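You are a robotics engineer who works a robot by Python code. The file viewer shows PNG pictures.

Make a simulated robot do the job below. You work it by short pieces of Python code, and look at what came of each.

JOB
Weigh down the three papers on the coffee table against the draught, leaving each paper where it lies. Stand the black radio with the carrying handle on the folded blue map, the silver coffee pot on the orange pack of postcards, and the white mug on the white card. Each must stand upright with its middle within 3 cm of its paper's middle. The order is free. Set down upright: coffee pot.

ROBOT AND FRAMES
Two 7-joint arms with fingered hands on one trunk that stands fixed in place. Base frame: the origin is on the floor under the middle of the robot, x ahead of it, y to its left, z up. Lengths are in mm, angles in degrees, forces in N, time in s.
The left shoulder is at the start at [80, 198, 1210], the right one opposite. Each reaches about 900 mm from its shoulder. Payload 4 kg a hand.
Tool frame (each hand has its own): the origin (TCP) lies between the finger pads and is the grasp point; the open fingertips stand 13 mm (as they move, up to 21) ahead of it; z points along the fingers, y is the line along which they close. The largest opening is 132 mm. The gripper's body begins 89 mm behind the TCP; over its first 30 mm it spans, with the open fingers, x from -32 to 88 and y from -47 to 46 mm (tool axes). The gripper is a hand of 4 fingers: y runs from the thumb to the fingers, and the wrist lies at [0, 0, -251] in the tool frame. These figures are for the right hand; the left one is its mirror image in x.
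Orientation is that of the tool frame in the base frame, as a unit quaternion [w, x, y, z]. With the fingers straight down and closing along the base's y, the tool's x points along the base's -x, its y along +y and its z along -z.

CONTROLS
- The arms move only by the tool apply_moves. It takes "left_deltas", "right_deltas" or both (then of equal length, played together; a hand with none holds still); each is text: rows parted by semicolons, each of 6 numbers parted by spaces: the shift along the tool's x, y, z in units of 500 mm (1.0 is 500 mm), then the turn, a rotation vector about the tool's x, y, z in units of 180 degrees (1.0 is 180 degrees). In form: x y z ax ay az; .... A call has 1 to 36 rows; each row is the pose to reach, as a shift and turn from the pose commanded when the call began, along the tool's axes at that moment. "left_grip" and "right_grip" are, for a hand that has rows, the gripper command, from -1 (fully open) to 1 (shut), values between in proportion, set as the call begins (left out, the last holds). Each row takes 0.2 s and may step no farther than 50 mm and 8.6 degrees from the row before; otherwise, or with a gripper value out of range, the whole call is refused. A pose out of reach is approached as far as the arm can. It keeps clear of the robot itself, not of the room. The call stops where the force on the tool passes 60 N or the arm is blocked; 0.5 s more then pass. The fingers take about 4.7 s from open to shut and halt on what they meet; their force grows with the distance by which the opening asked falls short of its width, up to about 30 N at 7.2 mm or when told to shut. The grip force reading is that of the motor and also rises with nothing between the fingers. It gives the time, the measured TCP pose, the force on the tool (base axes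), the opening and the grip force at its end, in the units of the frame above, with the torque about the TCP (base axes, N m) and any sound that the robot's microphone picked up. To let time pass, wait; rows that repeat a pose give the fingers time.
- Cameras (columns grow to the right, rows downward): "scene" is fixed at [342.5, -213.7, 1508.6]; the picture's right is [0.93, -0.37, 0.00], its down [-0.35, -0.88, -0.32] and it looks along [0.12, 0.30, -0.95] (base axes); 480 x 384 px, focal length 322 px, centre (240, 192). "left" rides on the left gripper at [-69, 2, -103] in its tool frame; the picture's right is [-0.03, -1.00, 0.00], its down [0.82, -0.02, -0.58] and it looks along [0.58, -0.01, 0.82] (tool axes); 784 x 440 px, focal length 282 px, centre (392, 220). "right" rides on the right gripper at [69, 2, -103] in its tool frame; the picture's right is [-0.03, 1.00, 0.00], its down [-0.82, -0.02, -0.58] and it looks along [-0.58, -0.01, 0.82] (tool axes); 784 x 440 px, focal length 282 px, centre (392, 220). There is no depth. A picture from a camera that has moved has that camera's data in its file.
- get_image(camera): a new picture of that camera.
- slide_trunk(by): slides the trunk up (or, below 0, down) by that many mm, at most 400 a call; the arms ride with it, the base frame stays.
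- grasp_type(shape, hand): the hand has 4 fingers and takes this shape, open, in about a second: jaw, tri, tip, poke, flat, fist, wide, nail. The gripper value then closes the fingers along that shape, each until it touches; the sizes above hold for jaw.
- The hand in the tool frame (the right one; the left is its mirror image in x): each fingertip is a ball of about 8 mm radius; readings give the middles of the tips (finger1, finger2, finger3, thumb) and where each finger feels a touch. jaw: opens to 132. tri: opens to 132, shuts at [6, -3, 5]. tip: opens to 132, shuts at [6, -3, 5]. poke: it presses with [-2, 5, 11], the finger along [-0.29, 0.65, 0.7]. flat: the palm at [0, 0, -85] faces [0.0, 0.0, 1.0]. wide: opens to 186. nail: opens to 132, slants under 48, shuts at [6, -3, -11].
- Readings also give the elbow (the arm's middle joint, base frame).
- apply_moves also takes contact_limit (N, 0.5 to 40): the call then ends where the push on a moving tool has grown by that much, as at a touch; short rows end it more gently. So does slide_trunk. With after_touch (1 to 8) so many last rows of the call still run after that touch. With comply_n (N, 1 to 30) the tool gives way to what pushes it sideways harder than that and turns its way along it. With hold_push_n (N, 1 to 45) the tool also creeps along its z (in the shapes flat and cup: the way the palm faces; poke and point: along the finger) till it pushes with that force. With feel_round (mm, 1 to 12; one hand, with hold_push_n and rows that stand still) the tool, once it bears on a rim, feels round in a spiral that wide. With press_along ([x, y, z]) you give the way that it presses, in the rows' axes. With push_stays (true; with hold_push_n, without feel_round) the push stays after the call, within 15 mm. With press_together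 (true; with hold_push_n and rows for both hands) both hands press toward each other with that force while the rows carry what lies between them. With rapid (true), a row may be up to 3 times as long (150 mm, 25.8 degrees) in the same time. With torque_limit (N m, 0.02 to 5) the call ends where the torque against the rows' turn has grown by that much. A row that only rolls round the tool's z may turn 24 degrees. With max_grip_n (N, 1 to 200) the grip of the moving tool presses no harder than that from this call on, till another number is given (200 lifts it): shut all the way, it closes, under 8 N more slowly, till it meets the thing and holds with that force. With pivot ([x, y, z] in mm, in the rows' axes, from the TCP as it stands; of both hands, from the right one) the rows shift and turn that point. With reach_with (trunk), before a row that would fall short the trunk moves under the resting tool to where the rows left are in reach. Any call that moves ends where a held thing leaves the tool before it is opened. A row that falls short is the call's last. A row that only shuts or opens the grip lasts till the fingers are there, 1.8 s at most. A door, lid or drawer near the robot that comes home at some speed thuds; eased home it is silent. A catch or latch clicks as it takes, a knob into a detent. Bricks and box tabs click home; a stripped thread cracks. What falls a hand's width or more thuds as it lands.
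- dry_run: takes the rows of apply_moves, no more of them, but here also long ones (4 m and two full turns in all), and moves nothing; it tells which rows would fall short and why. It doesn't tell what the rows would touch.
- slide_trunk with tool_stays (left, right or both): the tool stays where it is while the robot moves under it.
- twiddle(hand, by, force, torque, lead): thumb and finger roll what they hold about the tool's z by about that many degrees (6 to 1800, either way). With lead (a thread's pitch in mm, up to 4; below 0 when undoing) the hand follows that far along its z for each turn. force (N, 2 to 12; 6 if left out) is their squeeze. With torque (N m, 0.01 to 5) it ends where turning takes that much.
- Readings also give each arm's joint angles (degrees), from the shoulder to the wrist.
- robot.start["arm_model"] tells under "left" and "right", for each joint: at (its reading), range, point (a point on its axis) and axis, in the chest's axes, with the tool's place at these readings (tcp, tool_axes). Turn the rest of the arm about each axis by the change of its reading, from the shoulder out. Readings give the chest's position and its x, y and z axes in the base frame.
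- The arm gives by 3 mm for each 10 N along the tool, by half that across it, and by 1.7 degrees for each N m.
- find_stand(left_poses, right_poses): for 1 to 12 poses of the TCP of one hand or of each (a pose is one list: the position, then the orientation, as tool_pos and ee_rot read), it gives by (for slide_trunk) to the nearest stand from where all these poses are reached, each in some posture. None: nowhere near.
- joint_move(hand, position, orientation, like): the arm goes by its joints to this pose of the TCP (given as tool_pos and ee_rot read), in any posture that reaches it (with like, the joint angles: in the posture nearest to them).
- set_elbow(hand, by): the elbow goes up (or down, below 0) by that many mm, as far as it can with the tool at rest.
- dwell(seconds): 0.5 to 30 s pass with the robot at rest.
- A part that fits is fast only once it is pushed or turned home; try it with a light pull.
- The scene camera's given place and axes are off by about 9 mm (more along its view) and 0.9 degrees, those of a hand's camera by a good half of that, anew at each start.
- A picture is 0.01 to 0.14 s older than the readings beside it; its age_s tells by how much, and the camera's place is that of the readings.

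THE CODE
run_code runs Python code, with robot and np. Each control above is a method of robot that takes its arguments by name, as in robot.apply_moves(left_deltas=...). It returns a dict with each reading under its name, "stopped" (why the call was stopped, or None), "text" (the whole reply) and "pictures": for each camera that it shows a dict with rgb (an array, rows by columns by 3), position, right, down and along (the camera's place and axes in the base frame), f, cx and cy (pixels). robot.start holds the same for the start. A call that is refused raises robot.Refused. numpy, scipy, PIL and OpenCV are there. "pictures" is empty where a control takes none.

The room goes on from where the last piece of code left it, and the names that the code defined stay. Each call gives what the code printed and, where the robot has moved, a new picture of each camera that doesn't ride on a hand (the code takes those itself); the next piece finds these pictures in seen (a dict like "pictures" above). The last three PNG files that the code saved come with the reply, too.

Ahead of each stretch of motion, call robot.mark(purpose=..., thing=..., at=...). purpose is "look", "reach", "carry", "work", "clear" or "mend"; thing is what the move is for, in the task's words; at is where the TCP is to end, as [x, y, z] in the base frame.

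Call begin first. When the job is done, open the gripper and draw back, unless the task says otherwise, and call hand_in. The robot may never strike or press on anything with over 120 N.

Request:
begin()

```text
The code runs in /workdir/runs/start0.
time_s: 0.0
left_tool_pos: [259.7, 426.4, 745.8]
left_ee_rot: [-0.002, 0.0, 1.0, 0.0]
left_ft_force: [-0.1, 0.2, -1.3]
left_moment: [0.02, -0.01, 0.02]
left_grip_width: 131.8
left_grip_force: 0.1
left_shape: jaw
left_fingertips: [[-18.1, 74.2, 5.1], [17.7, 74.5, 5.3], [18.3, -73.8, 4.9], [-18.0, -74.7, 5.0]]
left_joint angles: [51.8, -45.3, 71.3, 78.7, 48.4, -132.1, 86.6]
left_elbow: [74.3, 186.2, 956.7]
right_tool_pos: [433.9, -149.5, 715.1]
right_ee_rot: [0.0, -0.001, 1.0, -0.001]
right_ft_force: [-0.4, 0.1, 0.1]
right_moment: [-0.01, 0.02, 0.0]
right_grip_width: 131.8
right_grip_force: 0.0
right_shape: jaw
right_fingertips: [[18.3, 74.0, 4.1], [-18.1, 74.0, 5.1], [-17.7, -73.9, 5.3], [17.5, -74.4, 5.0]]
right_joint angles: [-7.9, -19.4, 46.6, 78.7, 49.7, -134.2, -32.4]
right_elbow: [134.6, -188.3, 916.2]
trunk travel left (down, up): [-619.0, 221.0]
chest position: [0.8, 0.4, 1209.7]
chest axes: [[1.0, 0.0, -0.0011], [0.0, 1.0, -0.0004], [0.0011, 0.0004, 1.0]]
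at 0 s; pictures: scene
```

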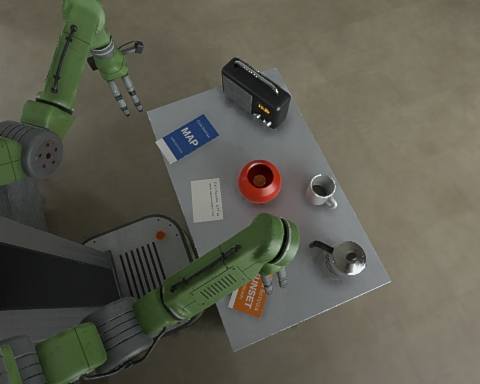

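```python
from PIL import Image
import os
print(robot.start.keys())
print(robot.start['arm_model'])
def save(p,name,s=1,crop=None):
    im=Image.fromarray(p['rgb'])
    if crop: im=im.crop(crop)
    im=im.resize((int(im.width*s),int(im.height*s)),Image.BICUBIC)
    im.save(name)
P0={}
for c in ['scene','left','right']:
    r=robot.get_image(camera=c)
    print(r.keys())
    p=r['pictures'][c]; P0[c]=p
    print({k:v for k,v in p.items() if k!='rgb'})
save(P0['scene'],'s.png',4,(130,40,410,360))
save(P0['left'],'l.png',1.6);save(P0['right'],'r.png',1.6)
```

```text
dict_keys(['stopped', 'text', 'time_s', 'left_tool_pos', 'left_ee_rot', 'left_ft_force', 'left_moment', 'left_grip_width', 'left_grip_force', 'left_shape', 'left_fingertips', 'left_joint angles', 'left_elbow', 'right_tool_pos', 'right_ee_rot', 'right_ft_force', 'right_moment', 'right_grip_width', 'right_grip_force', 'right_shape', 'right_fingertips', 'right_joint angles', 'right_elbow', 'trunk travel left (down, up)', 'chest position', 'chest axes', 'pictures', 'arm_model'])
{'left': {'at': [51.82, -45.34, 71.27, 78.69, 48.38, -132.08, 86.56], 'range': [[-107.0, 107.0], [-66.0, 124.0], [-26.0, 95.0], [2.0, 147.0], [-164.0, 164.0], [-164.0, 164.0], [-172.0, 172.0]], 'point': [[78.6, 197.0, 100.3], [78.7, 197.1, 0.3], [5.0, 103.2, -117.9], [70.6, 186.5, -253.0], [134.6, 267.9, -263.2], [258.7, 425.6, -210.6], [258.7, 425.7, -280.6]], 'axis': [[-0.0011, -0.0004, 1.0], [0.786, -0.6182, 0.0006], [0.786, -0.6182, 0.0006], [0.786, -0.6182, 0.0006], [-0.5979, -0.7605, -0.2534], [0.0514, -0.8646, 0.4998], [-0.0011, -0.0005, 1.0]], 'slides': [False, False, False, False, False, False, False], 'tcp': [258.9, 425.8, -461.9], 'tool_axes': [[-1.0, 0.0, -0.0011], [0.0, 1.0, 0.0005], [0.0011, 0.0005, -1.0]]}, 'right': {'at': [-7.88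, -19.44, 46.6, 78.73, 49.72, -134.19, -32.42], 'range': [[-107.0, 107.0], [-66.0, 124.0], [-26.0, 95.0], [2.0, 147.0], [-164.0, 164.0], [-164.0, 164.0], [-172.0, 172.0]], 'point': [[78.6, -198.0, 100.2], [78.7, -198.0, 0.1], [23.5, -205.6, -158.3], [131.4, -190.6, -291.1], [234.2, -176.4, -298.9], [431.8, -149.1, -241.9], [432.0, -149.2, -311.9]], 'axis': [[0.0011, 0.0004, -1.0], [0.137, -0.9906, -0.0002], [0.137, -0.9906, -0.0002], [0.137, -0.9906, -0.0002], [0.9524, 0.1317, 0.275], [0.733, -0.4637, -0.4977], [0.0027, -0.001, -1.0]], 'slides': [False, False, False, False, False, False, False], 'tcp': [432.5, -149.4, -493.2], 'tool_axes': [[-1.0, -0.0014, -0.0027], [-0.0014, 1.0, -0.001], [0.0027, -0.001, -1.0]]}}
dict_keys(['stopped', 'text', 'taken', 'pictures'])
{'position': array([ 342.5, -213.7, 1508.6]), 'right': array([ 0.9279, -0.3727,  0.    ]), 'down': array([-0.353 , -0.8789, -0.3208]), 'along': array([ 0.1196,  0.2977, -0.9472]), 'f': 322.1, 'cx': 240.0, 'cy': 192.0, 'age_s': 0.093}
dict_keys(['stopped', 'text', 'taken', 'pictures'])
{'position': array([330.3, 427.5, 850.5]), 'right': array([ 2.440e-02, -9.997e-01,  7.000e-04]), 'down': array([-0.815 , -0.0195,  0.5791]), 'along': array([-0.579 , -0.0147, -0.8152]), 'f': 282.0, 'cx': 392.0, 'cy': 220.0, 'age_s': 0.108}
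dict_keys(['stopped', 'text', 'taken', 'pictures'])
{'position': array([ 364.3, -147. ,  818.1]), 'right': array([ 0.0223,  0.9997, -0.0011]), 'down': array([ 0.8164, -0.0176,  0.5773]), 'along': array([ 0.5772, -0.0138, -0.8166]), 'f': 282.0, 'cx': 392.0, 'cy': 220.0, 'age_s': 0.121}
at 0 s; pictures: s.png, l.png, r.png
```

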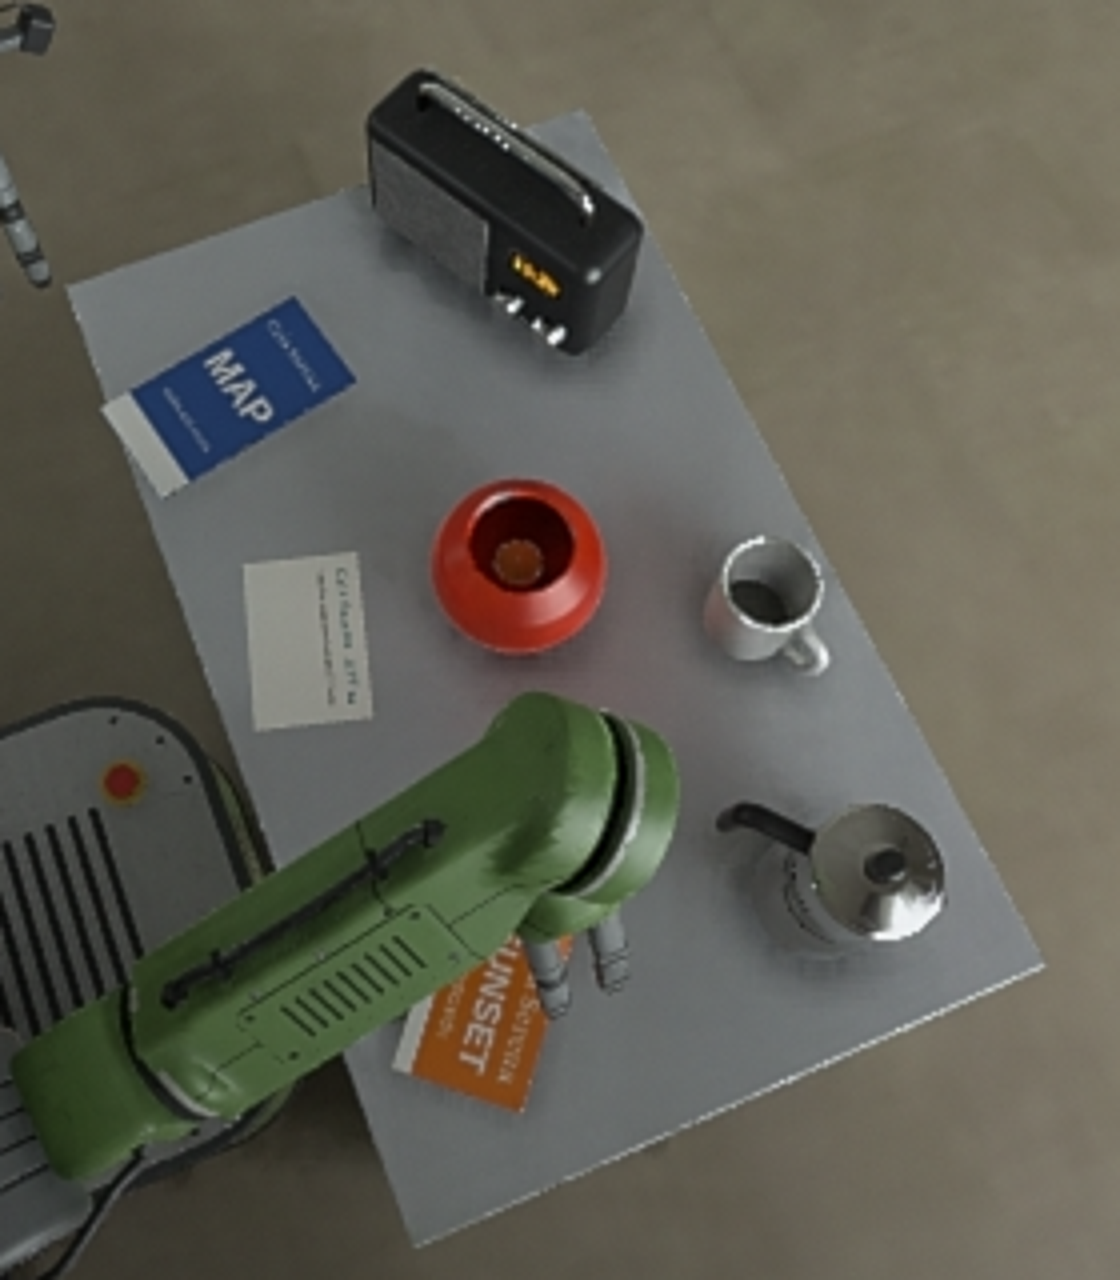

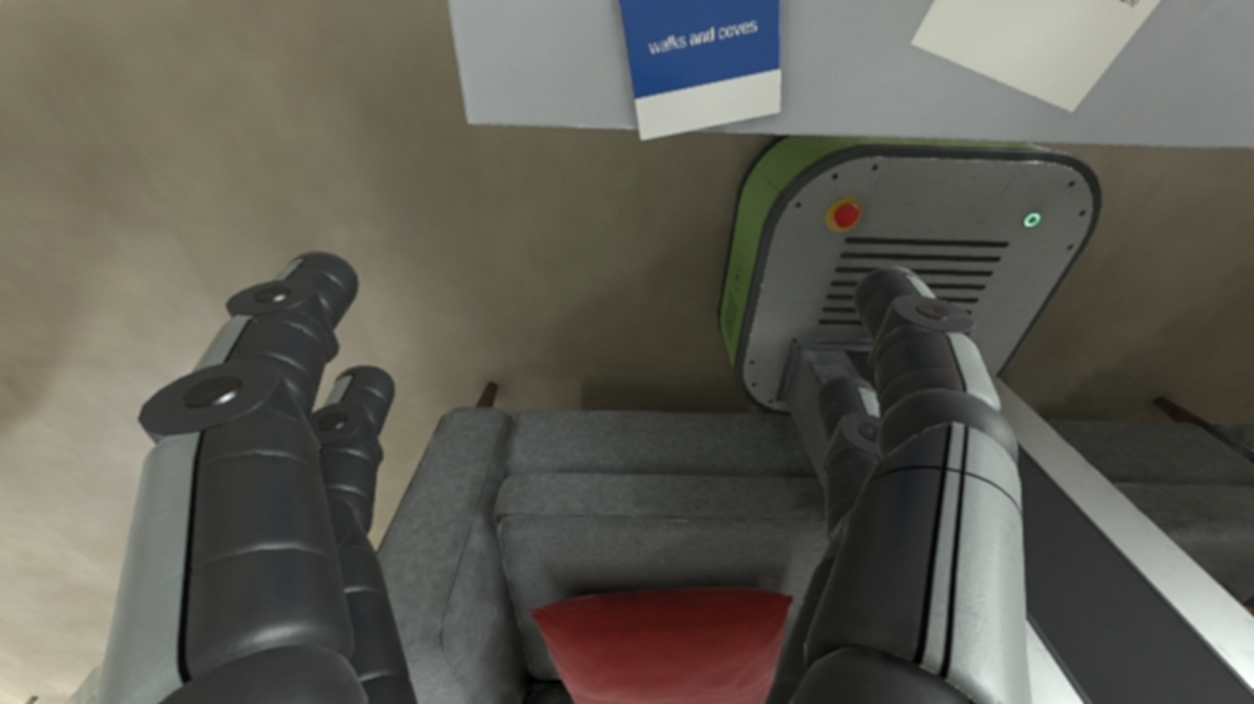

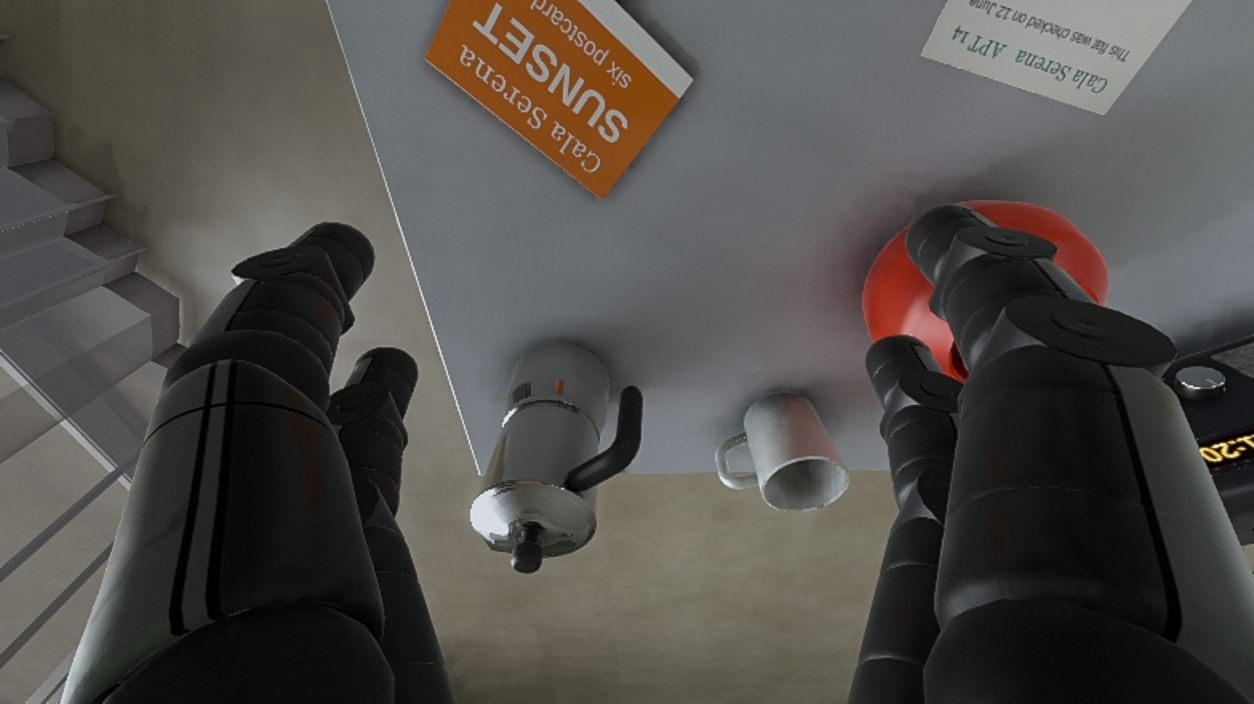

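```python
def ray(p,u,v):
    d=p['along']+p['right']*(u-p['cx'])/p['f']+p['down']*(v-p['cy'])/p['f']
    return np.array(p['position'],float),d/np.linalg.norm(d)
def atz(p,u,v,z):
    o,d=ray(p,u,v); return o+d*(z-o[2])/d[2]
def tri(*obs):
    A=np.zeros((3,3));b=np.zeros(3);R=[]
    for p,u,v in obs:
        o,d=ray(p,u,v);M=np.eye(3)-np.outer(d,d);A+=M;b+=M@o;R.append((o,M))
    x=np.linalg.solve(A,b)
    return x.round(1),[round(float(np.linalg.norm(M@(x-o))),1) for o,M in R]
def proj(p,X):
    d=np.array(X,float)-p['position']
    z=d@p['along']
    return np.stack([p['cx']+p['f']*(d@p['right'])/z,p['cy']+p['f']*(d@p['down'])/z],-1)
S=lambda u,v:(P0['scene'],130+u/4,40+v/4)
L=lambda u,v:(P0['left'],u/1.6,v/1.6)
Rr=lambda u,v:(P0['right'],u/1.6,v/1.6)
print('table NL',tri(S(67,288),L(468,123)))
print('map',tri(S(101,408),L(641,140)),tri(S(165,498),L(780,113)))
print('card',tri(S(243,564),L(911,43)),tri(S(256,731),L(1073,111)))
print('card',tri(S(357,552),Rr(1105,115)),tri(S(373,717),Rr(920,55)))
print('post',tri(S(522,1112),Rr(425,59)))
print('table FR',tri(S(1044,966),Rr(479,474)))
print('knob',tri(S(886,866),Rr(527,558)))
print('mug rim',tri(S(772,583),Rr(804,484)))
save(P0['right'],'r.png',5,(270,190,550,380))
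save(P0['scene'],'s.png',10,(210,45,310,140))
save(P0['scene'],'s2.png',9,(285,160,385,290))
```

```text
table NL (array([266.1, 556.9, 437.4]), [0.6, 0.6])
map (array([259.4, 414.1, 450.4]), [0.9, 0.9]) (array([284. , 305.8, 453. ]), [3.0, 3.0])
card (array([329.7, 220.3, 452.3]), [1.2, 1.2]) (array([290. ,  75.2, 451.3]), [2.1, 2.1])
card (array([423.5, 192.4, 456.8]), [3.8, 3.8]) (array([384. ,  48.5, 456.2]), [3.3, 3.3])
post (array([ 378.7, -281.7,  462.1]), [3.4, 3.4])
table FR (array([ 808.5, -339.6,  448.3]), [2.1, 2.1])
knob (array([ 657.3, -221.2,  647.1]), [1.4, 1.4])
mug rim (array([718.6,  12.2, 539.9]), [0.8, 0.8])
at 0 s; pictures: r.png, s.png, s2.png
```

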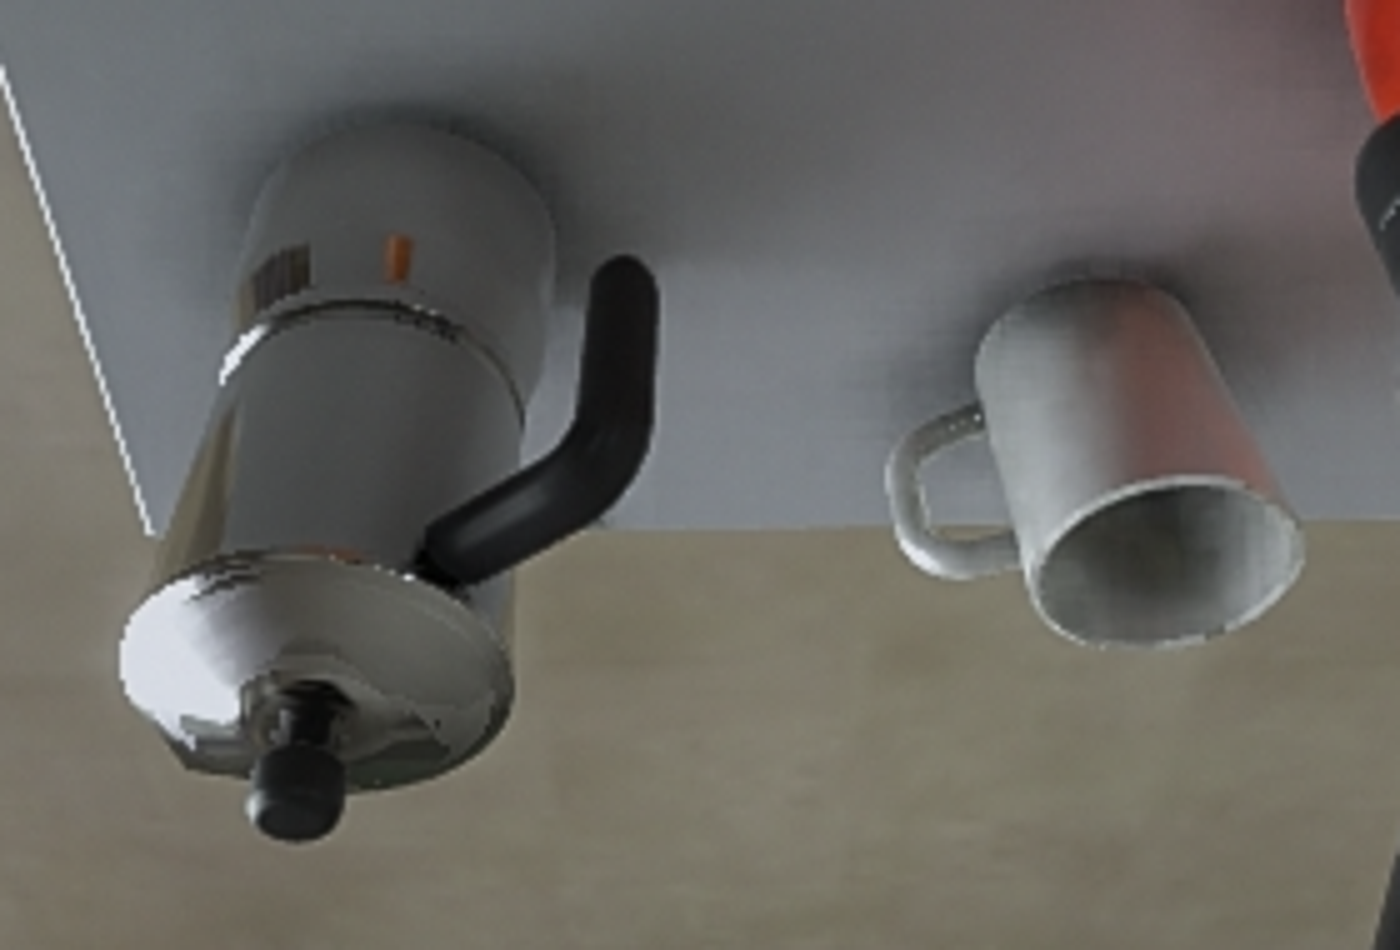

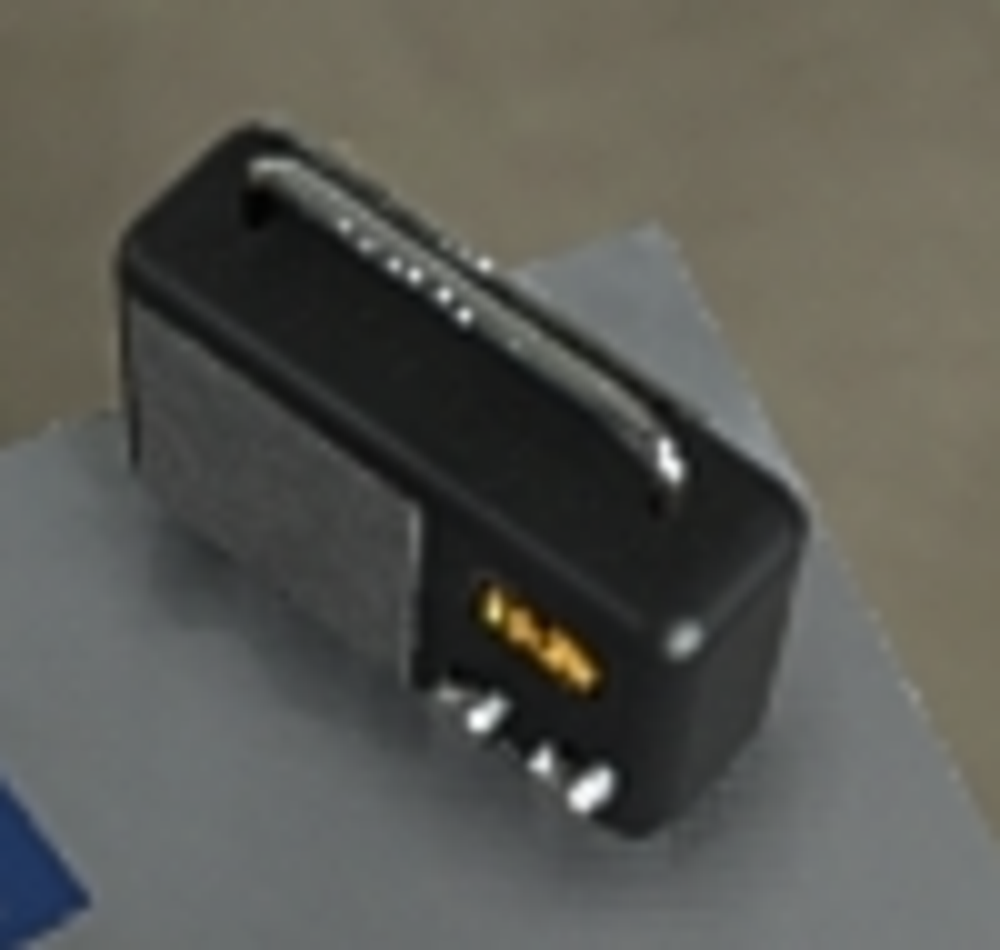

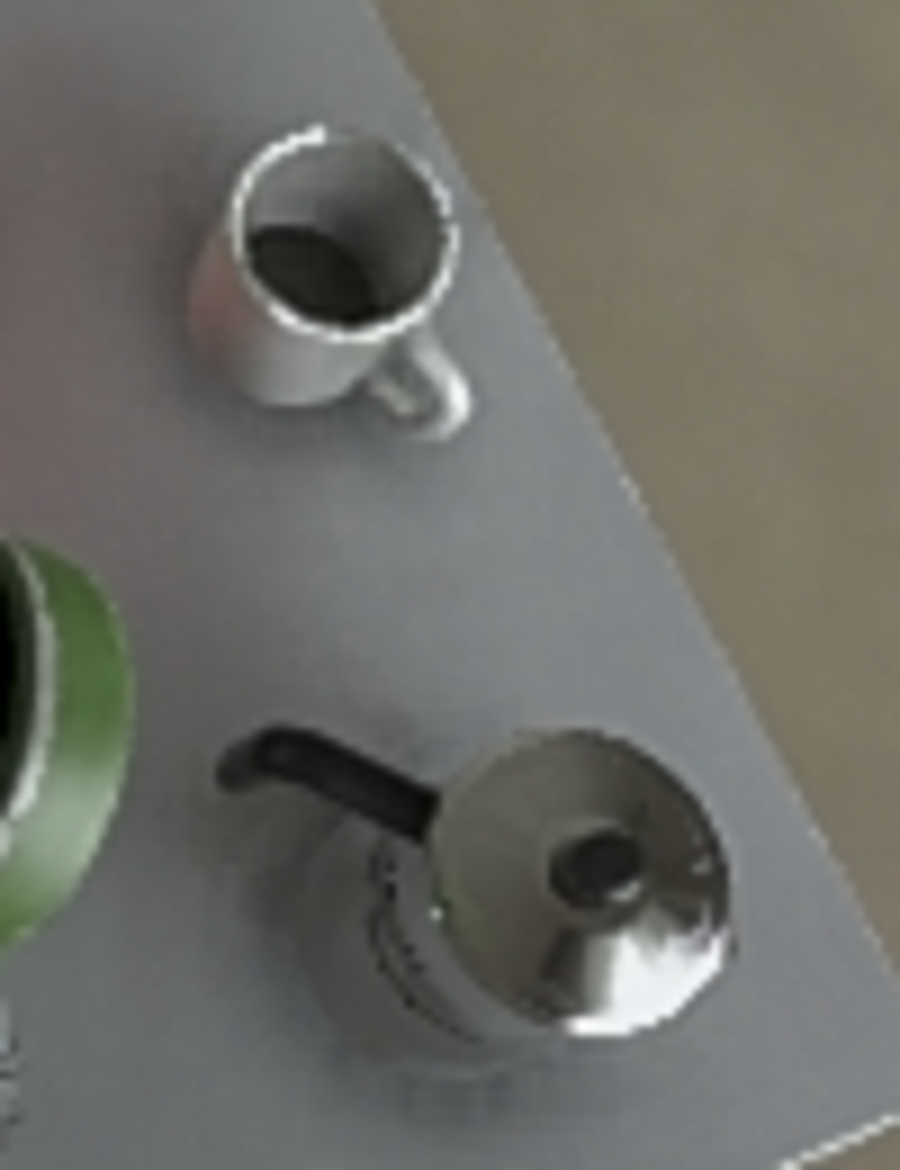

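```python
from scipy.optimize import least_squares
from scipy.spatial.transform import Rotation as Rot, Slerp
from PIL import ImageDraw
def corr(p,e):
    B=np.stack([p['right'],p['down'],p['along']],1)
    B2=B@Rot.from_rotvec(np.radians(e[3:])).as_matrix()
    q=dict(p);q['position']=p['position']+B@e[:3];q['right'],q['down'],q['along']=B2.T
    return q
for c in P0:P0[c]['name']=c
pts=[([S(67,288),L(468,123)],0),([S(101,408),L(641,140)],4),([S(165,498),L(780,113)],4),
([S(130,391),L(635,98)],4),([S(191,481),L(780,69)],4),
([S(243,564),L(911,43)],.5),([S(256,731),L(1073,111)],.5),([S(357,552),Rr(1105,115)],.5),([S(373,717),Rr(920,55)],.5),
([S(522,1112),Rr(425,59)],5),([S(1044,966),Rr(479,474)],0),([S(886,866),Rr(527,561)],None),([S(772,583),Rr(804,484)],None)]
def BA(pts,zprior=(450,20)):
    names=['scene','left','right']
    x0=np.concatenate([np.zeros(18),[450]]+[tri(*o)[0] for o,_ in pts])
    sig=np.array([5,5,7,.55,.55,.55]+[3,3,4,.3,.3,.3]*2)
    def f(x):
        E={n:x[6*i:6*i+6] for i,n in enumerate(names)}
        r=list(x[:18]/sig)+[(x[18]-zprior[0])/zprior[1]]
        for i,(o,h) in enumerate(pts):
            X=x[19+3*i:22+3*i]
            for p,u,v in o:
                r+=list((proj(corr(p,E[p['name']]),X)-[u,v])/0.7)
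            if h is not None:r.append((X[2]-x[18]-h)/1.5)
        return np.array(r)
    s=least_squares(f,x0,loss='soft_l1')
    print('cost',s.cost,'z',s.x[18],np.sqrt(np.linalg.inv(s.jac.T@s.jac)[18,18]));print(s.x[:18].reshape(3,6).round(2));print(s.x[19:].reshape(-1,3).round(1))
    return {n:s.x[6*i:6*i+6] for i,n in enumerate(names)},s.x[18]
E,ZT=BA(pts)
C={c:corr(P0[c],E[c]) for c in P0}
s=lambda u,v,z:atz(C['scene'],130+u/4,40+v/4,z).round(1)
print('table',[s(*q,ZT) for q in [(67,288),(583,110),(1044,966),(415,1247)]])
mp=np.array([s(*q,ZT+4) for q in [(101,408),(165,498),(357,379),(295,295)]]);print('map',mp,mp.mean(0))
cd=np.array([s(*q,ZT) for q in [(243,564),(256,731),(373,717),(357,552)]]);print('card',cd,cd.mean(0))
pc=np.array([s(391,1069,ZT+5)]+[atz(C['right'],u/1.6,v/1.6,ZT+5) for u,v in [(425,59),(602,199),(693,80)]]);print('post',pc.round(1),pc.mean(0))
```

```text
cost 1.997213435463908 z 453.7792487554183 4.745630274407129
[[-0.69  0.17 -2.63 -0.   -0.17  0.31]
 [ 0.49  0.45  0.91 -0.05  0.1  -0.07]
 [ 0.63  0.57  1.55 -0.06 -0.03  0.13]]
[[ 266.6  550.8  453.6]
 [ 258.5  413.5  457.7]
 [ 280.9  306.7  457.8]
 [ 287.9  419.4  457.8]
 [ 309.6  313.1  457.8]
 [ 327.7  221.   454.6]
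 [ 287.6   76.9  454.1]
 [ 422.5  195.4  454.4]
 [ 382.9   50.1  454.2]
 [ 376.8 -281.5  458.8]
 [ 801.2 -338.1  453.8]
 [ 651.7 -220.3  652.2]
 [ 713.1    9.9  545.1]]
table [array([265.2, 549.3, 453.8]), array([801. , 550.6, 453.8]), array([ 801.2, -337.9,  453.8]), array([ 266.2, -337.4,  453.8])]
map [[257.6 413.2 457.8]
 [283.7 306.1 457.8]
 [484.4 352.5 457.8]
 [462.1 457.6 457.8]] [371.95 382.35 457.8 ]
card [[327.2 222.2 453.8]
 [287.7  76.6 453.8]
 [383.1  50.7 453.8]
 [423.8 194.9 453.8]] [355.45 136.1  453.8 ]
post [[ 295.4 -215.   458.8]
 [ 376.9 -281.6  458.8]
 [ 471.9 -168.9  458.8]
 [ 393.3 -102.3  458.8]] [ 384.38608508 -191.92642285  458.78443657]
at 0 s; pictures: none, as the robot has not moved
```

```python
cs,cr=C['scene'],C['right']
R5=lambda u,v:(cr,270+u/5,190+v/5)
S10=lambda u,v:(cs,210+u/10,45+v/10)
S9=lambda u,v:(cs,285+u/9,160+v/9)
S4=lambda u,v:(cs,130+u/4,40+v/4)
def circ(c,r,n=200):
    t=np.linspace(0,2*np.pi,n);return np.array(c)+r*np.stack([np.cos(t),np.sin(t),0*t],1)
def fitcirc(obs,x0,z=None):
    def f(x):
        zz=x[2] if z is None else z
        return [ (np.linalg.norm(atz(p,u,v,zz)[:2]-x[:2])-x[3]) for p,u,v in obs]
    s=least_squares(f,x0);return s.x.round(1),s.fun.round(1)
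print('mug rim',fitcirc([R5(*q) for q in [(1025,578),(1075,510),(1190,475),(1280,505),(1305,550),(1240,628),(1130,648),(1050,625)]]+[S9(*q) for q in [(228,225),(260,150),(330,124),(420,160),(460,240),(425,315),(350,341),(265,305)]],[713,10,545,40]))
print('mug base',fitcirc([R5(*q) for q in [(977,355),(1010,310),(1100,278),(1160,285)]]+[S9(*q) for q in [(190,300),(215,370),(290,408),(340,398)]],[713,10,454,40],ZT))
print('pot rim',fitcirc([R5(*q) for q in [(120,650),(160,588),(290,552),(400,568),(490,630),(515,685),(470,760),(380,790)]]+[S9(*q) for q in [(430,860),(470,770),(570,730),(670,768),(728,880),(680,1010),(590,1038),(480,990)]],[652,-220,610,46]))
print('pot base',fitcirc([R5(*q) for q in [(255,200),(310,140),(400,120),(490,145),(548,210)]]+[S9(*q) for q in [(300,920),(335,1020),(440,1072)]],[652,-220,454,46],ZT))
print('pot ring',fitcirc([R5(*q) for q in [(222,375),(270,320),(370,298),(470,330),(525,410)]]+[S9(*q) for q in [(380,860),(378,940),(420,1005),(480,1040)]],[652,-220,520,46]))
print('pot handle root',tri(R5(435,560),S9(430,815)),'bend',tri(R5(610,460),S9(280,752)),'end',tri(R5(625,285),S9(238,770)))
print('mug handle',tri(R5(900,510),S9(458,405)))
print('radio bottom front', atz(*S10(135,480),ZT),atz(*S10(640,845),ZT),atz(*S10(762,715),ZT))
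for z in [570,580,590,600,610]:
    print(z,[atz(*S10(*q),z)[:2].round(0) for q in [(112,255),(675,668),(818,510),(255,110)]], [atz(*S10(*q),z)[:2].round(0) for q in [(258,215),(662,505)]])
print('knob',tri(S10(580,785),(cr,1200/1.6,380/1.6)))
print('vase',[(z,fitcirc([S4(*q) for q in [(468,545),(520,495),(575,545),(520,593)]],[500,150,z,40],z)[0]) for z in (550,580,610)])
print('vase',[(z,fitcirc([S4(*q) for q in [(431,566),(520,478),(607,566),(520,654)]],[500,150,z,40],z)[0]) for z in (500,520,540)], tri(S4(519,566),(cr,987/1.6,290/1.6)))
```

```text
mug rim (array([712.7,   9.5, 547.3,  40.3]), array([ 0.3,  0.1,  0. , -1.7,  0. ,  1.3, -1.4, -0.6,  0.2,  0.7,  0.4,
       -0.5,  0.6,  0.2,  0.3,  0. ]))
mug base (array([717.3,  11.6, 455.7,  39.1]), array([-1.7, -2.1, -1.9,  0.3,  0.3,  1.9,  2.3,  1. ]))
pot rim (array([ 656.1, -221.8,  619.9,   46. ]), array([-0.4,  0.1,  0.6,  1.1, -0.5, -0. ,  0.6,  0.8, -0.9, -1. , -0. ,
        0.4, -1.1, -0.1,  0.2,  0.3]))
pot base (array([ 659.1, -221.1,  454. ,   49.3]), array([ 1.6,  0.2, -0.1,  0.2, -0.1,  0.1, -0. , -1.7]))
pot ring (array([ 660.4, -221.8,  529.5,   43.7]), array([ 0.2, -0.2,  0.1, -0. ,  0. , -0.3,  0.4, -0.1, -0.1]))
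pot handle root (array([ 625.4, -189.5,  610.9]), [2.9, 2.9]) bend (array([ 592. , -151.9,  611.3]), [0.1, 0.1]) end (array([ 592.4, -148.2,  554.5]), [0.2, 0.2])
mug handle (array([738.3, -57.1, 502.3]), [1.5, 1.5])
radio bottom front [565.01238499 517.95559718 453.77924876] [680.63208079 298.15456643 453.77924876] [745.60948832 331.25525364 453.77924876]
570 [array([567., 528.]), array([682., 299.]), array([753., 337.]), array([637., 567.])] [array([621., 524.]), array([704., 359.])]
580 [array([564., 520.]), array([678., 293.]), array([748., 331.]), array([634., 559.])] [array([618., 517.]), array([700., 353.])]
590 [array([562., 512.]), array([674., 288.]), array([744., 326.]), array([631., 551.])] [array([615., 509.]), array([696., 347.])]
600 [array([560., 504.]), array([671., 283.]), array([740., 320.]), array([628., 543.])] [array([612., 501.]), array([693., 341.])]
610 [array([557., 496.]), array([667., 277.]), array([735., 314.]), array([625., 534.])] [array([609., 493.]), array([689., 335.])]
knob (array([624. , 296.4, 536.5]), [22.4, 22.4])
vase [(550, array([540.9, 114.8, 549.9,  42.5])), (580, array([534.7, 104.5, 580. ,  41.2])), (610, array([528.5,  94.2, 610. ,  39.8]))]
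vase [(500, array([542.1, 115.8, 500. ,  76.2])), (520, array([538.1, 109.2, 522.9,  74.7])), (540, array([534.2, 102.7, 540. ,  73.2]))] (array([532. , 110.8, 520.1]), [6.3, 6.3])
at 0 s; pictures: none, as the robot has not moved
```

```python
def q2R(q):return Rot.from_quat([q[1],q[2],q[3],q[0]])
def R2q(R):
    q=R.as_quat();return [q[3],q[0],q[1],q[2]]
def down(yaw):  # yaw = heading of the tool's y (closing line)
    return Rot.from_euler('z',yaw-90,degrees=True)*q2R([0,0,1,0])
st=robot.start
Rt=q2R(st['right_ee_rot']);pt=np.array(st['right_tool_pos'])
for nm,(u,v),x in [('tip',(945,240),18),('dip',(1005,241),29),('pip',(1090,322),30),('ttip',(338,255),18),('tdip',(280,262),29),('tip2',(895,362),-18),('dip2',(935,390),-7)]:
    o,d=ray(P0['right'],u/1.6,v/1.6);o=Rt.inv().apply(o-pt);d=Rt.inv().apply(d)
    print(nm,(o+d*(x-o[0])/d[0]).round(1))
cmd={h:(np.array(st[h+'_tool_pos'],float),q2R(st[h+'_ee_rot'])) for h in ['left','right']}
def rows(h,poses,base=None):
    p0,R0=base or cmd[h]
    return '; '.join(' '.join('%.5f'%v for v in list(R0.inv().apply(np.array(p)-p0)/500)+list((R0.inv()*R).as_rotvec()/np.pi)) for p,R in poses)
r=robot.dry_run(right_deltas=rows('right',[([657,-221,710],down(42.5)),([657,-221,592],down(42.5)),([657,-221,640],down(42.5)),([384,-192,640],down(42.5)),([384,-192,597],down(42.5)),([384,-192,710],down(42.5)),([714,10,640],down(20)),([714,10,515],down(20)),([650,-20,680],down(20)),([355,136,660],down(20)),([355,136,515],down(20))]))
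print(r['text'])
r=robot.dry_run(left_deltas=rows('left',[([655,424,720],down(26.7)),([655,424,560],down(26.7)),([655,424,620],down(26.7)),([372,382,620],down(12.5)),([372,382,560],down(12.5))]))
print(r['text'])
print(robot.find_stand(right_poses=[[657,-221,592]+R2q(down(42.5)),[384,-192,597]+R2q(down(42.5)),[714,10,515]+R2q(down(20)),[355,136,515]+R2q(down(20))],left_poses=[[655,424,560]+R2q(down(26.7)),[372,382,560]+R2q(down(12.5))])['text'])
```

```text
tip [18.  94.1 23.4]
dip [29.  87.2 -5. ]
pip [ 30.   75.7 -41.3]
ttip [ 18.  -84.4  22.8]
tdip [ 29.  -77.4  -7.3]
tip2 [-18.   85.7  12.4]
dip2 [ -7.   79.5 -14.3]
right hand would fall short: row 2, 3, 7, 8, 9 (row 2: the arm is stretched; short by 69.0 mm and 0.0 degrees; another posture of the arm reaches the last pose; with reach_with the robot looks for a place from which the rows are in reach)
right fingertips at the last pose, as now bent (base frame): [[418.0, 179.0, 511.0], [431.0, 145.0, 511.0], [291.0, 94.0, 511.0], [279.0, 128.0, 511.0]]
left hand would fall short: row 1, 2, 3, 4 (row 1: the arm is stretched; short by 15.0 mm and 2.0 degrees; another posture of the arm reaches the last pose; with reach_with the robot looks for a place from which the rows are in reach)
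left fingertips at the last pose, as now bent (base frame): [[449.0, 380.0, 557.0], [441.0, 415.0, 557.0], [297.0, 383.0, 557.0], [304.0, 348.0, 557.0]]
by: None
at 0 s; pictures: scene
```

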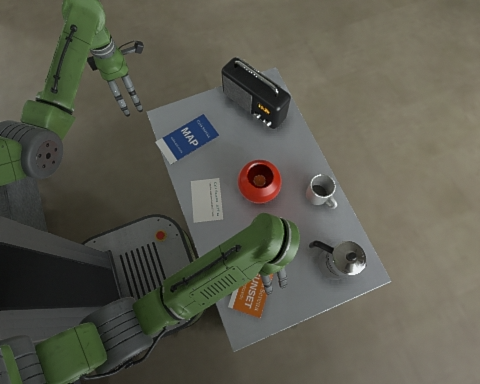

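```python
AM=robot.start['arm_model']
def fk(h,q):
    m=AM[h];P=np.array(m['point']+[m['tcp']],float);A=np.array(m['axis'],float);T=np.array(m['tool_axes'],float)
    for i in range(7):
        R=Rot.from_rotvec(A[i]/np.linalg.norm(A[i])*np.radians(q[i]-m['at'][i]))
        P[i+1:]=R.apply(P[i+1:]-P[i])+P[i]
        if i<6:A[i+1:]=R.apply(A[i+1:])
        T=R.apply(T)
    return P,Rot.from_matrix(T.T)
def ik(h,p,R,cz,q0=None):
    m=AM[h];q0=np.array(m['at'] if q0 is None else q0,float);lo,hi=np.array(m['range']).T
    def f(q):
        P,T=fk(h,q);return np.concatenate([P[-1]+[0,0,cz]-p,(T*R.inv()).as_rotvec()*300,(q-q0)*0.01])
    s=least_squares(f,np.clip(q0,lo+1,hi-1),bounds=(lo,hi));return s.x,np.linalg.norm(s.fun[:6])
best=max((np.linalg.norm(np.diff(fk('left',[0,0,a,b,0,0,0])[0][[1,5]],axis=0)),a,b) for a in range(-26,40,3) for b in range(2,40,3));print(best)
def lean(yaw,dirn,t): # fingers point toward heading dirn by t degrees off vertical
    a=np.radians(dirn);return Rot.from_rotvec(np.radians(t)*np.array([np.sin(a),-np.cos(a),0]))*down(yaw)
print(lean(55,-35,25).as_matrix().round(2))
for cz in [1060,1010,980]:
    print(cz)
    for nm,h,p,R in [('pot','right',[657,-221,592],down(42.5)),('potup','right',[657,-221,700],down(42.5)),('post','right',[384,-192,597],down(42.5)),('postup','right',[384,-192,720],down(42.5)),('r0','right',*cmd['right']),('l0','left',*cmd['left']),
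      ('radio','left',[655,424,610],lean(26.7,26.7,12)),('map','left',[372,382,614],lean(12.5,12.5,12)),
      ('mug','left',[714,10,520],lean(50,-40,28)),('card','left',[355,136,520],lean(50,-40,28)),('cardup','left',[355,136,680],lean(50,-40,28))]:
        q,e=ik(h,np.array(p),R,cz);P,_=fk(h,q)
        print('  ',nm,q.round(0),round(e,1),'wrist dist',round(np.linalg.norm(P[5]-P[1])),'elbow',(P[3]+[0,0,cz]).round(0))
print(robot.find_stand(right_poses=[[657,-221,592]+R2q(down(42.5)),[384,-192,597]+R2q(down(42.5))],left_poses=[[655,424,610]+R2q(lean(26.7,26.7,12)),[372,382,614]+R2q(lean(12.5,12.5,12)),[714,10,520]+R2q(lean(50,-40,28)),[355,136,520]+R2q(lean(50,-40,28)),[355,136,660]+R2q(lean(50,-40,28))])['text'])
```

```text
(np.float64(646.852675507222), -14, 20)
[[-0.74  0.57  0.35]
 [ 0.52  0.82 -0.24]
 [-0.42  0.   -0.91]]
1060
   pot [   2.   42.   14.   34.   36. -111.   -9.] 0.0 wrist dist 618 elbow [ 352. -209.  874.]
   potup [   2.   39.   31.   36.   49. -134.    5.] 0.0 wrist dist 589 elbow [ 354. -209.  904.]
   post [  -1.  -37.   62.   82.   52. -138.   11.] 0.0 wrist dist 372 elbow [  82. -198.  790.]
   postup [  -1.  -49.   95.   72.   74. -164.   33.] 0.2 wrist dist 318 elbow [  98. -198.  859.]
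   r0 [  -8.  -34.   93.   57.   68. -157.  -14.] 0.0 wrist dist 371 elbow [ 147. -189.  865.]
   l0 [  52.  -54.   95.   80.   74. -164.  113.] 19.8 wrist dist 292 elbow [ 79. 197. 859.]
   radio [ 21.  36.  23.  35.  29. -99.  36.] 0.0 wrist dist 603 elbow [322. 290. 868.]
   map [  36.  -36.   58.   89.   48. -125.   22.] 0.0 wrist dist 359 elbow [ 79. 197. 783.]
   mug [-12.  47.   2.  24.  33. -58.  69.] 0.0 wrist dist 641 elbow [347. 142. 864.]
   card [  5. -55.  51.  92.  44. -80.  63.] 0.0 wrist dist 369 elbow [-37. 188. 795.]
   cardup [   5.  -63.   65.  111.   56. -112.   86.] 0.0 wrist dist 245 elbow [-30. 189. 818.]
1010
   pot [   2.   39.   22.   37.   42. -122.   -3.] 0.0 wrist dist 602 elbow [ 350. -209.  833.]
   potup [   2.   40.   38.   32.   55. -142.   11.] 0.0 wrist dist 582 elbow [ 358. -209.  882.]
   post [  -1.  -44.   78.   77.   58. -145.   16.] 0.0 wrist dist 346 elbow [  87. -198.  771.]
   postup [  -1.  -52.   95.   80.   74. -164.   33.] 36.6 wrist dist 293 elbow [  88. -198.  809.]
   r0 [  -8.  -33.   95.   59.   74. -164.   -8.] 24.7 wrist dist 359 elbow [ 151. -188.  822.]
   l0 [  52.  -58.   95.   88.   74. -164.  113.] 55.2 wrist dist 263 elbow [ 71. 188. 809.]
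   radio [  21.   34.   29.   38.   34. -109.   41.] 0.0 wrist dist 588 elbow [323. 291. 829.]
   map [  36.  -36.   65.   90.   57. -138.   31.] 0.0 wrist dist 334 elbow [ 90. 205. 744.]
   mug [-12.  36.  17.  32.  35. -72.  77.] 0.0 wrist dist 617 elbow [329. 146. 803.]
   card [  5. -59.  54.  99.  46. -89.  70.] 0.0 wrist dist 327 elbow [-41. 188. 753.]
   cardup [   5.  -66.   73.  113.   62. -123.   95.] 0.0 wrist dist 216 elbow [-16. 190. 780.]
980
   pot [   2.   39.   27.   37.   46. -128.    1.] 0.0 wrist dist 595 elbow [ 352. -209.  812.]
   potup [   2.   41.   42.   28.   58. -146.   14.] 0.0 wrist dist 579 elbow [ 360. -209.  872.]
   post [  -1.  -49.   89.   73.   60. -148.   19.] 0.0 wrist dist 333 elbow [  89. -198.  764.]
   postup [  -1.  -53.   95.   84.   74. -164.   33.] 57.9 wrist dist 277 elbow [  82. -198.  778.]
   r0 [  -8.  -33.   95.   62.   74. -164.   -8.] 46.8 wrist dist 351 elbow [ 152. -188.  792.]
   l0 [  52.  -60.   95.   93.   74. -164.  113.] 75.9 wrist dist 245 elbow [ 67. 182. 779.]
   radio [  21.   35.   32.   39.   37. -115.   43.] 0.0 wrist dist 581 elbow [325. 292. 808.]
   map [  36.  -37.   70.   89.   63. -145.   37.] 0.0 wrist dist 321 elbow [ 96. 210. 726.]
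   mug [-12.  33.  23.  34.  36. -78.  81.] 0.0 wrist dist 605 elbow [324. 147. 775.]
   card [  5. -60.  57. 103.  48. -95.  74.] 0.0 wrist dist 303 elbow [-41. 188. 727.]
   cardup [   5.  -66.   78.  113.   67. -131.  101.] 0.0 wrist dist 202 elbow [ -4. 191. 755.]
by: None
at 0 s; pictures: scene
```

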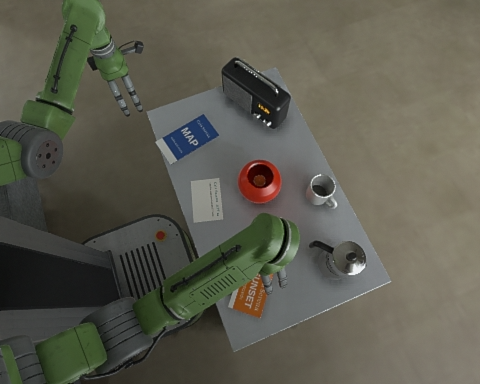

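```python
def fs(h,lst):
    r=robot.find_stand(**{h+'_poses':[[float(v) for v in list(p)+R2q(R)] for p,R in lst]});return r['text']
for nm,h,p,R in [('pot','right',[657,-221,592],down(42.5)),('potup','right',[657,-221,700],down(42.5)),('post','right',[384,-192,597],down(42.5)),('postup','right',[384,-192,720],down(42.5)),
      ('radio','left',[655,424,610],lean(26.7,26.7,12)),('radio20','left',[655,424,610],lean(26.7,26.7,20)),('map','left',[372,382,614],lean(12.5,12.5,12)),
      ('mug','left',[714,10,520],lean(50,-40,28)),('mug35','left',[714,10,520],lean(50,-40,35)),('mug45','left',[714,10,520],lean(50,-40,45)),('card','left',[355,136,520],lean(50,-40,28)),('cardup','left',[355,136,660],lean(50,-40,28)),('cardup2','left',[355,136,600],lean(50,-40,28))]:
    print(nm,fs(h,[(p,R)]))
```

```text
pot by: -300.0
potup by: -200.0
post by: 0.0
postup by: 0.0
radio by: -300.0
radio20 by: -300.0
map by: 0.0
mug by: -400.0
mug35 by: -500.0
mug45 by: -400.0
card by: 0.0
cardup by: 100.0
cardup2 by: 100.0
at 0 s; pictures: scene
```

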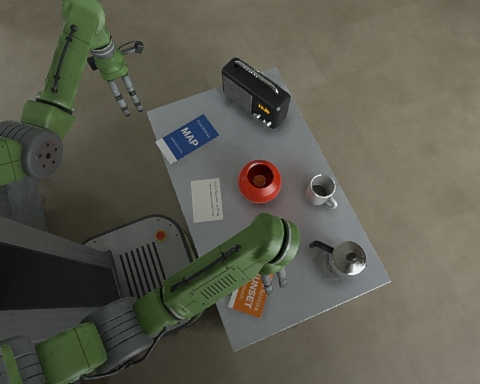

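```python
def dry(h,lst,dz=0):
    r=robot.dry_run(**{h+'_deltas':rows(h,[(np.array(p)+[0,0,dz],R) for p,R in lst])});return r['text'].split('\n')[0]
for dz in [150,200,250,300]:
    print(dz)
    D=down(42.5)
    print('  pot',dry('right',[([657,-221,700],D),([657,-221,592],D),([657,-221,630],D),([384,-192,630],D),([384,-192,597],D),([384,-192,690],D)],dz))
    A=lean(26.7,26.7,15);B=lean(12.5,12.5,15)
    print('  radio',dry('left',[([640,417,690],A),([655,424,610],A),([655,424,650],A),([372,382,650],B),([372,382,614],B),([360,380,690],B)],dz))
    A=lean(50,-40,28)
    print('  mug',dry('left',[([680,40,620],A),([714,10,520],A),([714,10,560],A),([540,-30,600],A),([355,136,560],A),([355,136,520],A),([335,150,600],A)],dz))
```

```text
150
  pot every row is in reach
  radio every row is in reach
  mug left hand would fall short: row 5, 6, 7 (row 5: the arm would meet the robot's body; short by 4.0 mm and 0.0 degrees; the last pose is in reach with the trunk moved by -100.0 mm; with reach_with the robot looks for a place from which the rows are in reach)
200
  pot right hand would fall short: row 6 (row 6: joint 3, 6 at its end (1 is at the shoulder); short by 21.0 mm and 0.0 degrees; the last pose is in reach with the trunk moved by 50.0 mm; with reach_with the robot looks for a place from which the rows are in reach)
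  radio every row is in reach
  mug left hand would fall short: row 5, 6, 7 (row 5: the arm would meet the robot's body; short by 4.0 mm and 0.0 degrees; the last pose is in reach with the trunk moved by -50.0 mm; with reach_with the robot looks for a place from which the rows are in reach)
250
  pot right hand would fall short: row 4, 6 (row 4: joint 3, 6 at its end (1 is at the shoulder); short by 46.0 mm and 0.0 degrees; the last pose is in reach with the trunk moved by 100.0 mm; with reach_with the robot looks for a place from which the rows are in reach)
  radio left hand would fall short: row 6 (row 6: the arm would meet the robot's body; short by 38.0 mm and 0.0 degrees; the last pose is in reach with the trunk moved by 50.0 mm; with reach_with the robot looks for a place from which the rows are in reach)
  mug left hand would fall short: row 6 (row 6: the arm would meet the robot's body; short by 20.0 mm and 0.0 degrees; another posture of the arm reaches the last pose; with reach_with the robot looks for a place from which the rows are in reach)
300
  pot right hand would fall short: row 4, 5, 6 (row 4: joint 3, 6 at its end (1 is at the shoulder); short by 129.0 mm and 0.0 degrees; the last pose is in reach with the trunk moved by 150.0 mm; with reach_with the robot looks for a place from which the rows are in reach)
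  radio left hand would fall short: row 4, 6 (row 4: the arm would meet the robot's body; short by 15.0 mm and 1.0 degrees; the last pose is in reach with the trunk moved by 100.0 mm; with reach_with the robot looks for a place from which the rows are in reach)
  mug left hand would fall short: row 7 (row 7: the arm would meet the robot's body; short by 20.0 mm and 0.0 degrees; the last pose is in reach with the trunk moved by 50.0 mm; with reach_with the robot looks for a place from which the rows are in reach)
at 0 s; pictures: scene
```

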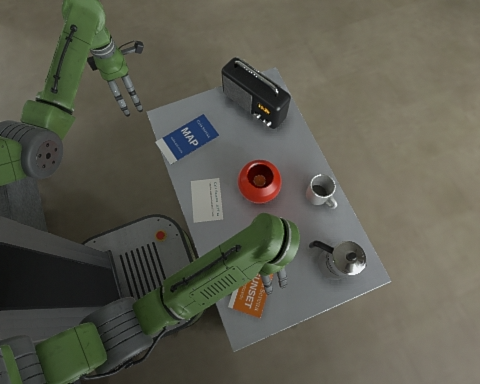

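```python
for dz in [160,180]:
  for t in [25,30]:
    for dy in [-30,-50]:
        A=lean(50,-40,t);B=lean(50+dy,-40+dy,t);M=lean(50+dy/2,-40+dy/2,t)
        zb=B.apply([0,0,1])
        print(dz,t,dy,dry('left',[([680,40,620],A),([714,10,520],A),([714,10,560],A),([640,30,660],A),([480,70,660],M),([355,136,600],B),([355,136,520],B),(np.array([355,136,520])-90*zb,B)],dz))
  D=down(42.5)
  print('  pot',dry('right',[([657,-221,700],D),([657,-221,592],D),([657,-221,630],D),([384,-192,630],D),([384,-192,597],D),([384,-192,690],D),([400,-330,720],D)],dz))
```

```text
160 25 -30 every row is in reach
160 25 -50 every row is in reach
160 30 -30 every row is in reach
160 30 -50 every row is in reach
  pot right hand would fall short: row 7 (row 7: the arm would meet the robot's body; short by 99.0 mm and 0.0 degrees; the last pose is in reach with the trunk moved by 50.0 mm; with reach_with the robot looks for a place from which the rows are in reach)
180 25 -30 every row is in reach
180 25 -50 every row is in reach
180 30 -30 every row is in reach
180 30 -50 every row is in reach
  pot right hand would fall short: row 7 (row 7: joint 3, 6 at its end (1 is at the shoulder); short by 131.0 mm and 0.0 degrees; the last pose is in reach with the trunk moved by 50.0 mm; with reach_with the robot looks for a place from which the rows are in reach)
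at 0 s; pictures: scene
```

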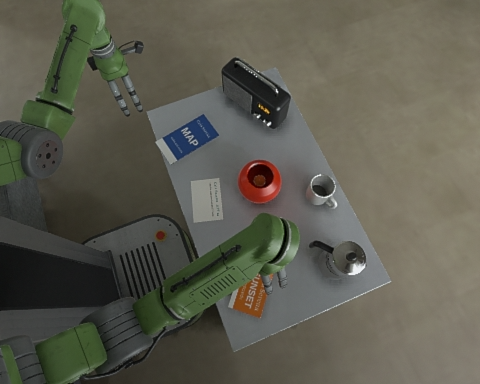

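```python
from scipy.interpolate import BSpline
last={}
def show(r,h):
    print('t',r['time_s'],'stopped',r['stopped'],'| pos',r[h+'_tool_pos'],'F',r[h+'_ft_force'],'M',r[h+'_moment'],'w',r[h+'_grip_width'],'gf',r[h+'_grip_force'],'chest',r['chest position'],'q',r[h+'_joint angles'])
def path(h,ctrl,R1=None,v=35,w=6,n=None,rspan=(0,1)):
    p0,R0=cmd[h];R1=R0 if R1 is None else R1
    Cp=np.array([p0]+list(ctrl),float);k=min(2,len(Cp)-1)
    t=np.r_[[0]*k,np.linspace(0,1,len(Cp)-k+1),[1]*k]
    X=BSpline(t,Cp,k)(np.linspace(0,1,500));sl=np.r_[0,np.cumsum(np.linalg.norm(np.diff(X,axis=0),axis=1))]
    rv=(R1*R0.inv()).as_rotvec();ang=np.degrees(np.linalg.norm(rv))
    if n is None:n=max(3,int(np.ceil(1.35*max(sl[-1]/v,ang/w/(rspan[1]-rspan[0])))))
    u=(np.arange(n)+.5)/n;vel=np.minimum(1,np.minimum(u,1-u)/.25);f=np.cumsum(vel)/vel.sum()
    return [(np.array([np.interp(a*sl[-1],sl,X[:,i]) for i in range(3)]),Rot.from_rotvec(rv*np.clip((a-rspan[0])/(rspan[1]-rspan[0]),0,1))*R0) for a in f]
def meas(r,h):return (np.array(r[h+'_tool_pos'],float),q2R(r[h+'_ee_rot']))
def go(h,poses,grip=None,**kw):
    global last
    a={h+'_deltas':rows(h,poses)}
    if grip is not None:a[h+'_grip']=grip
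    r=robot.apply_moves(**a,**kw);last=r
    cmd[h]=poses[-1] if not r['stopped'] else meas(r,h)
    show(r,h);return r
def pic(c):
    p=robot.get_image(camera=c)['pictures'][c];p['name']=c;return p
def gv(w):return 1-2*w/132
robot.mark(purpose='reach',thing='silver coffee pot',at=[657,-221,592])
r=go('right',path('right',[[653,-221,712]],down(42.5)))
r=robot.slide_trunk(by=-165,tool_stays='right');print(r['text'])
cmd['left']=meas(r,'left');cmd['right']=meas(r,'right')
P1=pic('right');save(P1,'r.png',1.8)
```

```text
t 3.0 stopped None | pos [652.7, -222.5, 713.8] F [0.1, -0.2, -0.1] M [0.0, 0.01, -0.03] w 131.8 gf 0.1 chest [2.5, -0.4, 1210.3] q [2.3, 40.4, 16.8, 29.2, 32.6, -104.3, -12.0]
time_s: 4.6
left_tool_pos: [260.6, 426.2, 684.5]
left_ee_rot: [-0.002, 0.0, 1.0, 0.0]
left_ft_force: [-0.1, 0.5, 0.7]
left_moment: [-0.01, -0.02, 0.0]
left_grip_width: 131.8
left_grip_force: 0.1
left_shape: jaw
left_fingertips: [[-18.1, 74.2, 5.1], [17.7, 74.5, 5.3], [18.3, -73.8, 4.9], [-18.0, -74.7, 5.0]]
left_joint angles: [52.1, -43.8, 68.4, 80.2, 48.6, -132.3, 86.5]
left_elbow: [69.9, 186.8, 894.3]
left hand out of reach, approached as far as the arm can: row 1 (row 1: the arm would meet the robot's body; short by 102.0 mm and 0.0 degrees)
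right_tool_pos: [653.0, -219.6, 713.2]
right_ee_rot: [0.0, 0.403, 0.915, 0.0]
right_ft_force: [0.5, 0.2, -0.4]
right_moment: [-0.01, -0.02, -0.03]
right_grip_width: 131.8
right_grip_force: 0.1
right_shape: jaw
right_fingertips: [[18.3, 74.0, 4.1], [-18.1, 74.0, 5.1], [-17.7, -73.9, 5.3], [17.5, -74.4, 5.0]]
right_joint angles: [2.2, 36.7, 23.8, 36.2, 40.3, -119.2, -4.3]
right_elbow: [344.6, -206.4, 969.5]
trunk travel left (down, up): [-557.0, 283.0]
chest position: [1.7, -0.0, 1152.3]
chest axes: [[1.0, 0.0, -0.0021], [0.0, 1.0, -0.0002], [0.0021, 0.0002, 1.0]]
at 5 s; pictures: scene, r.png
```

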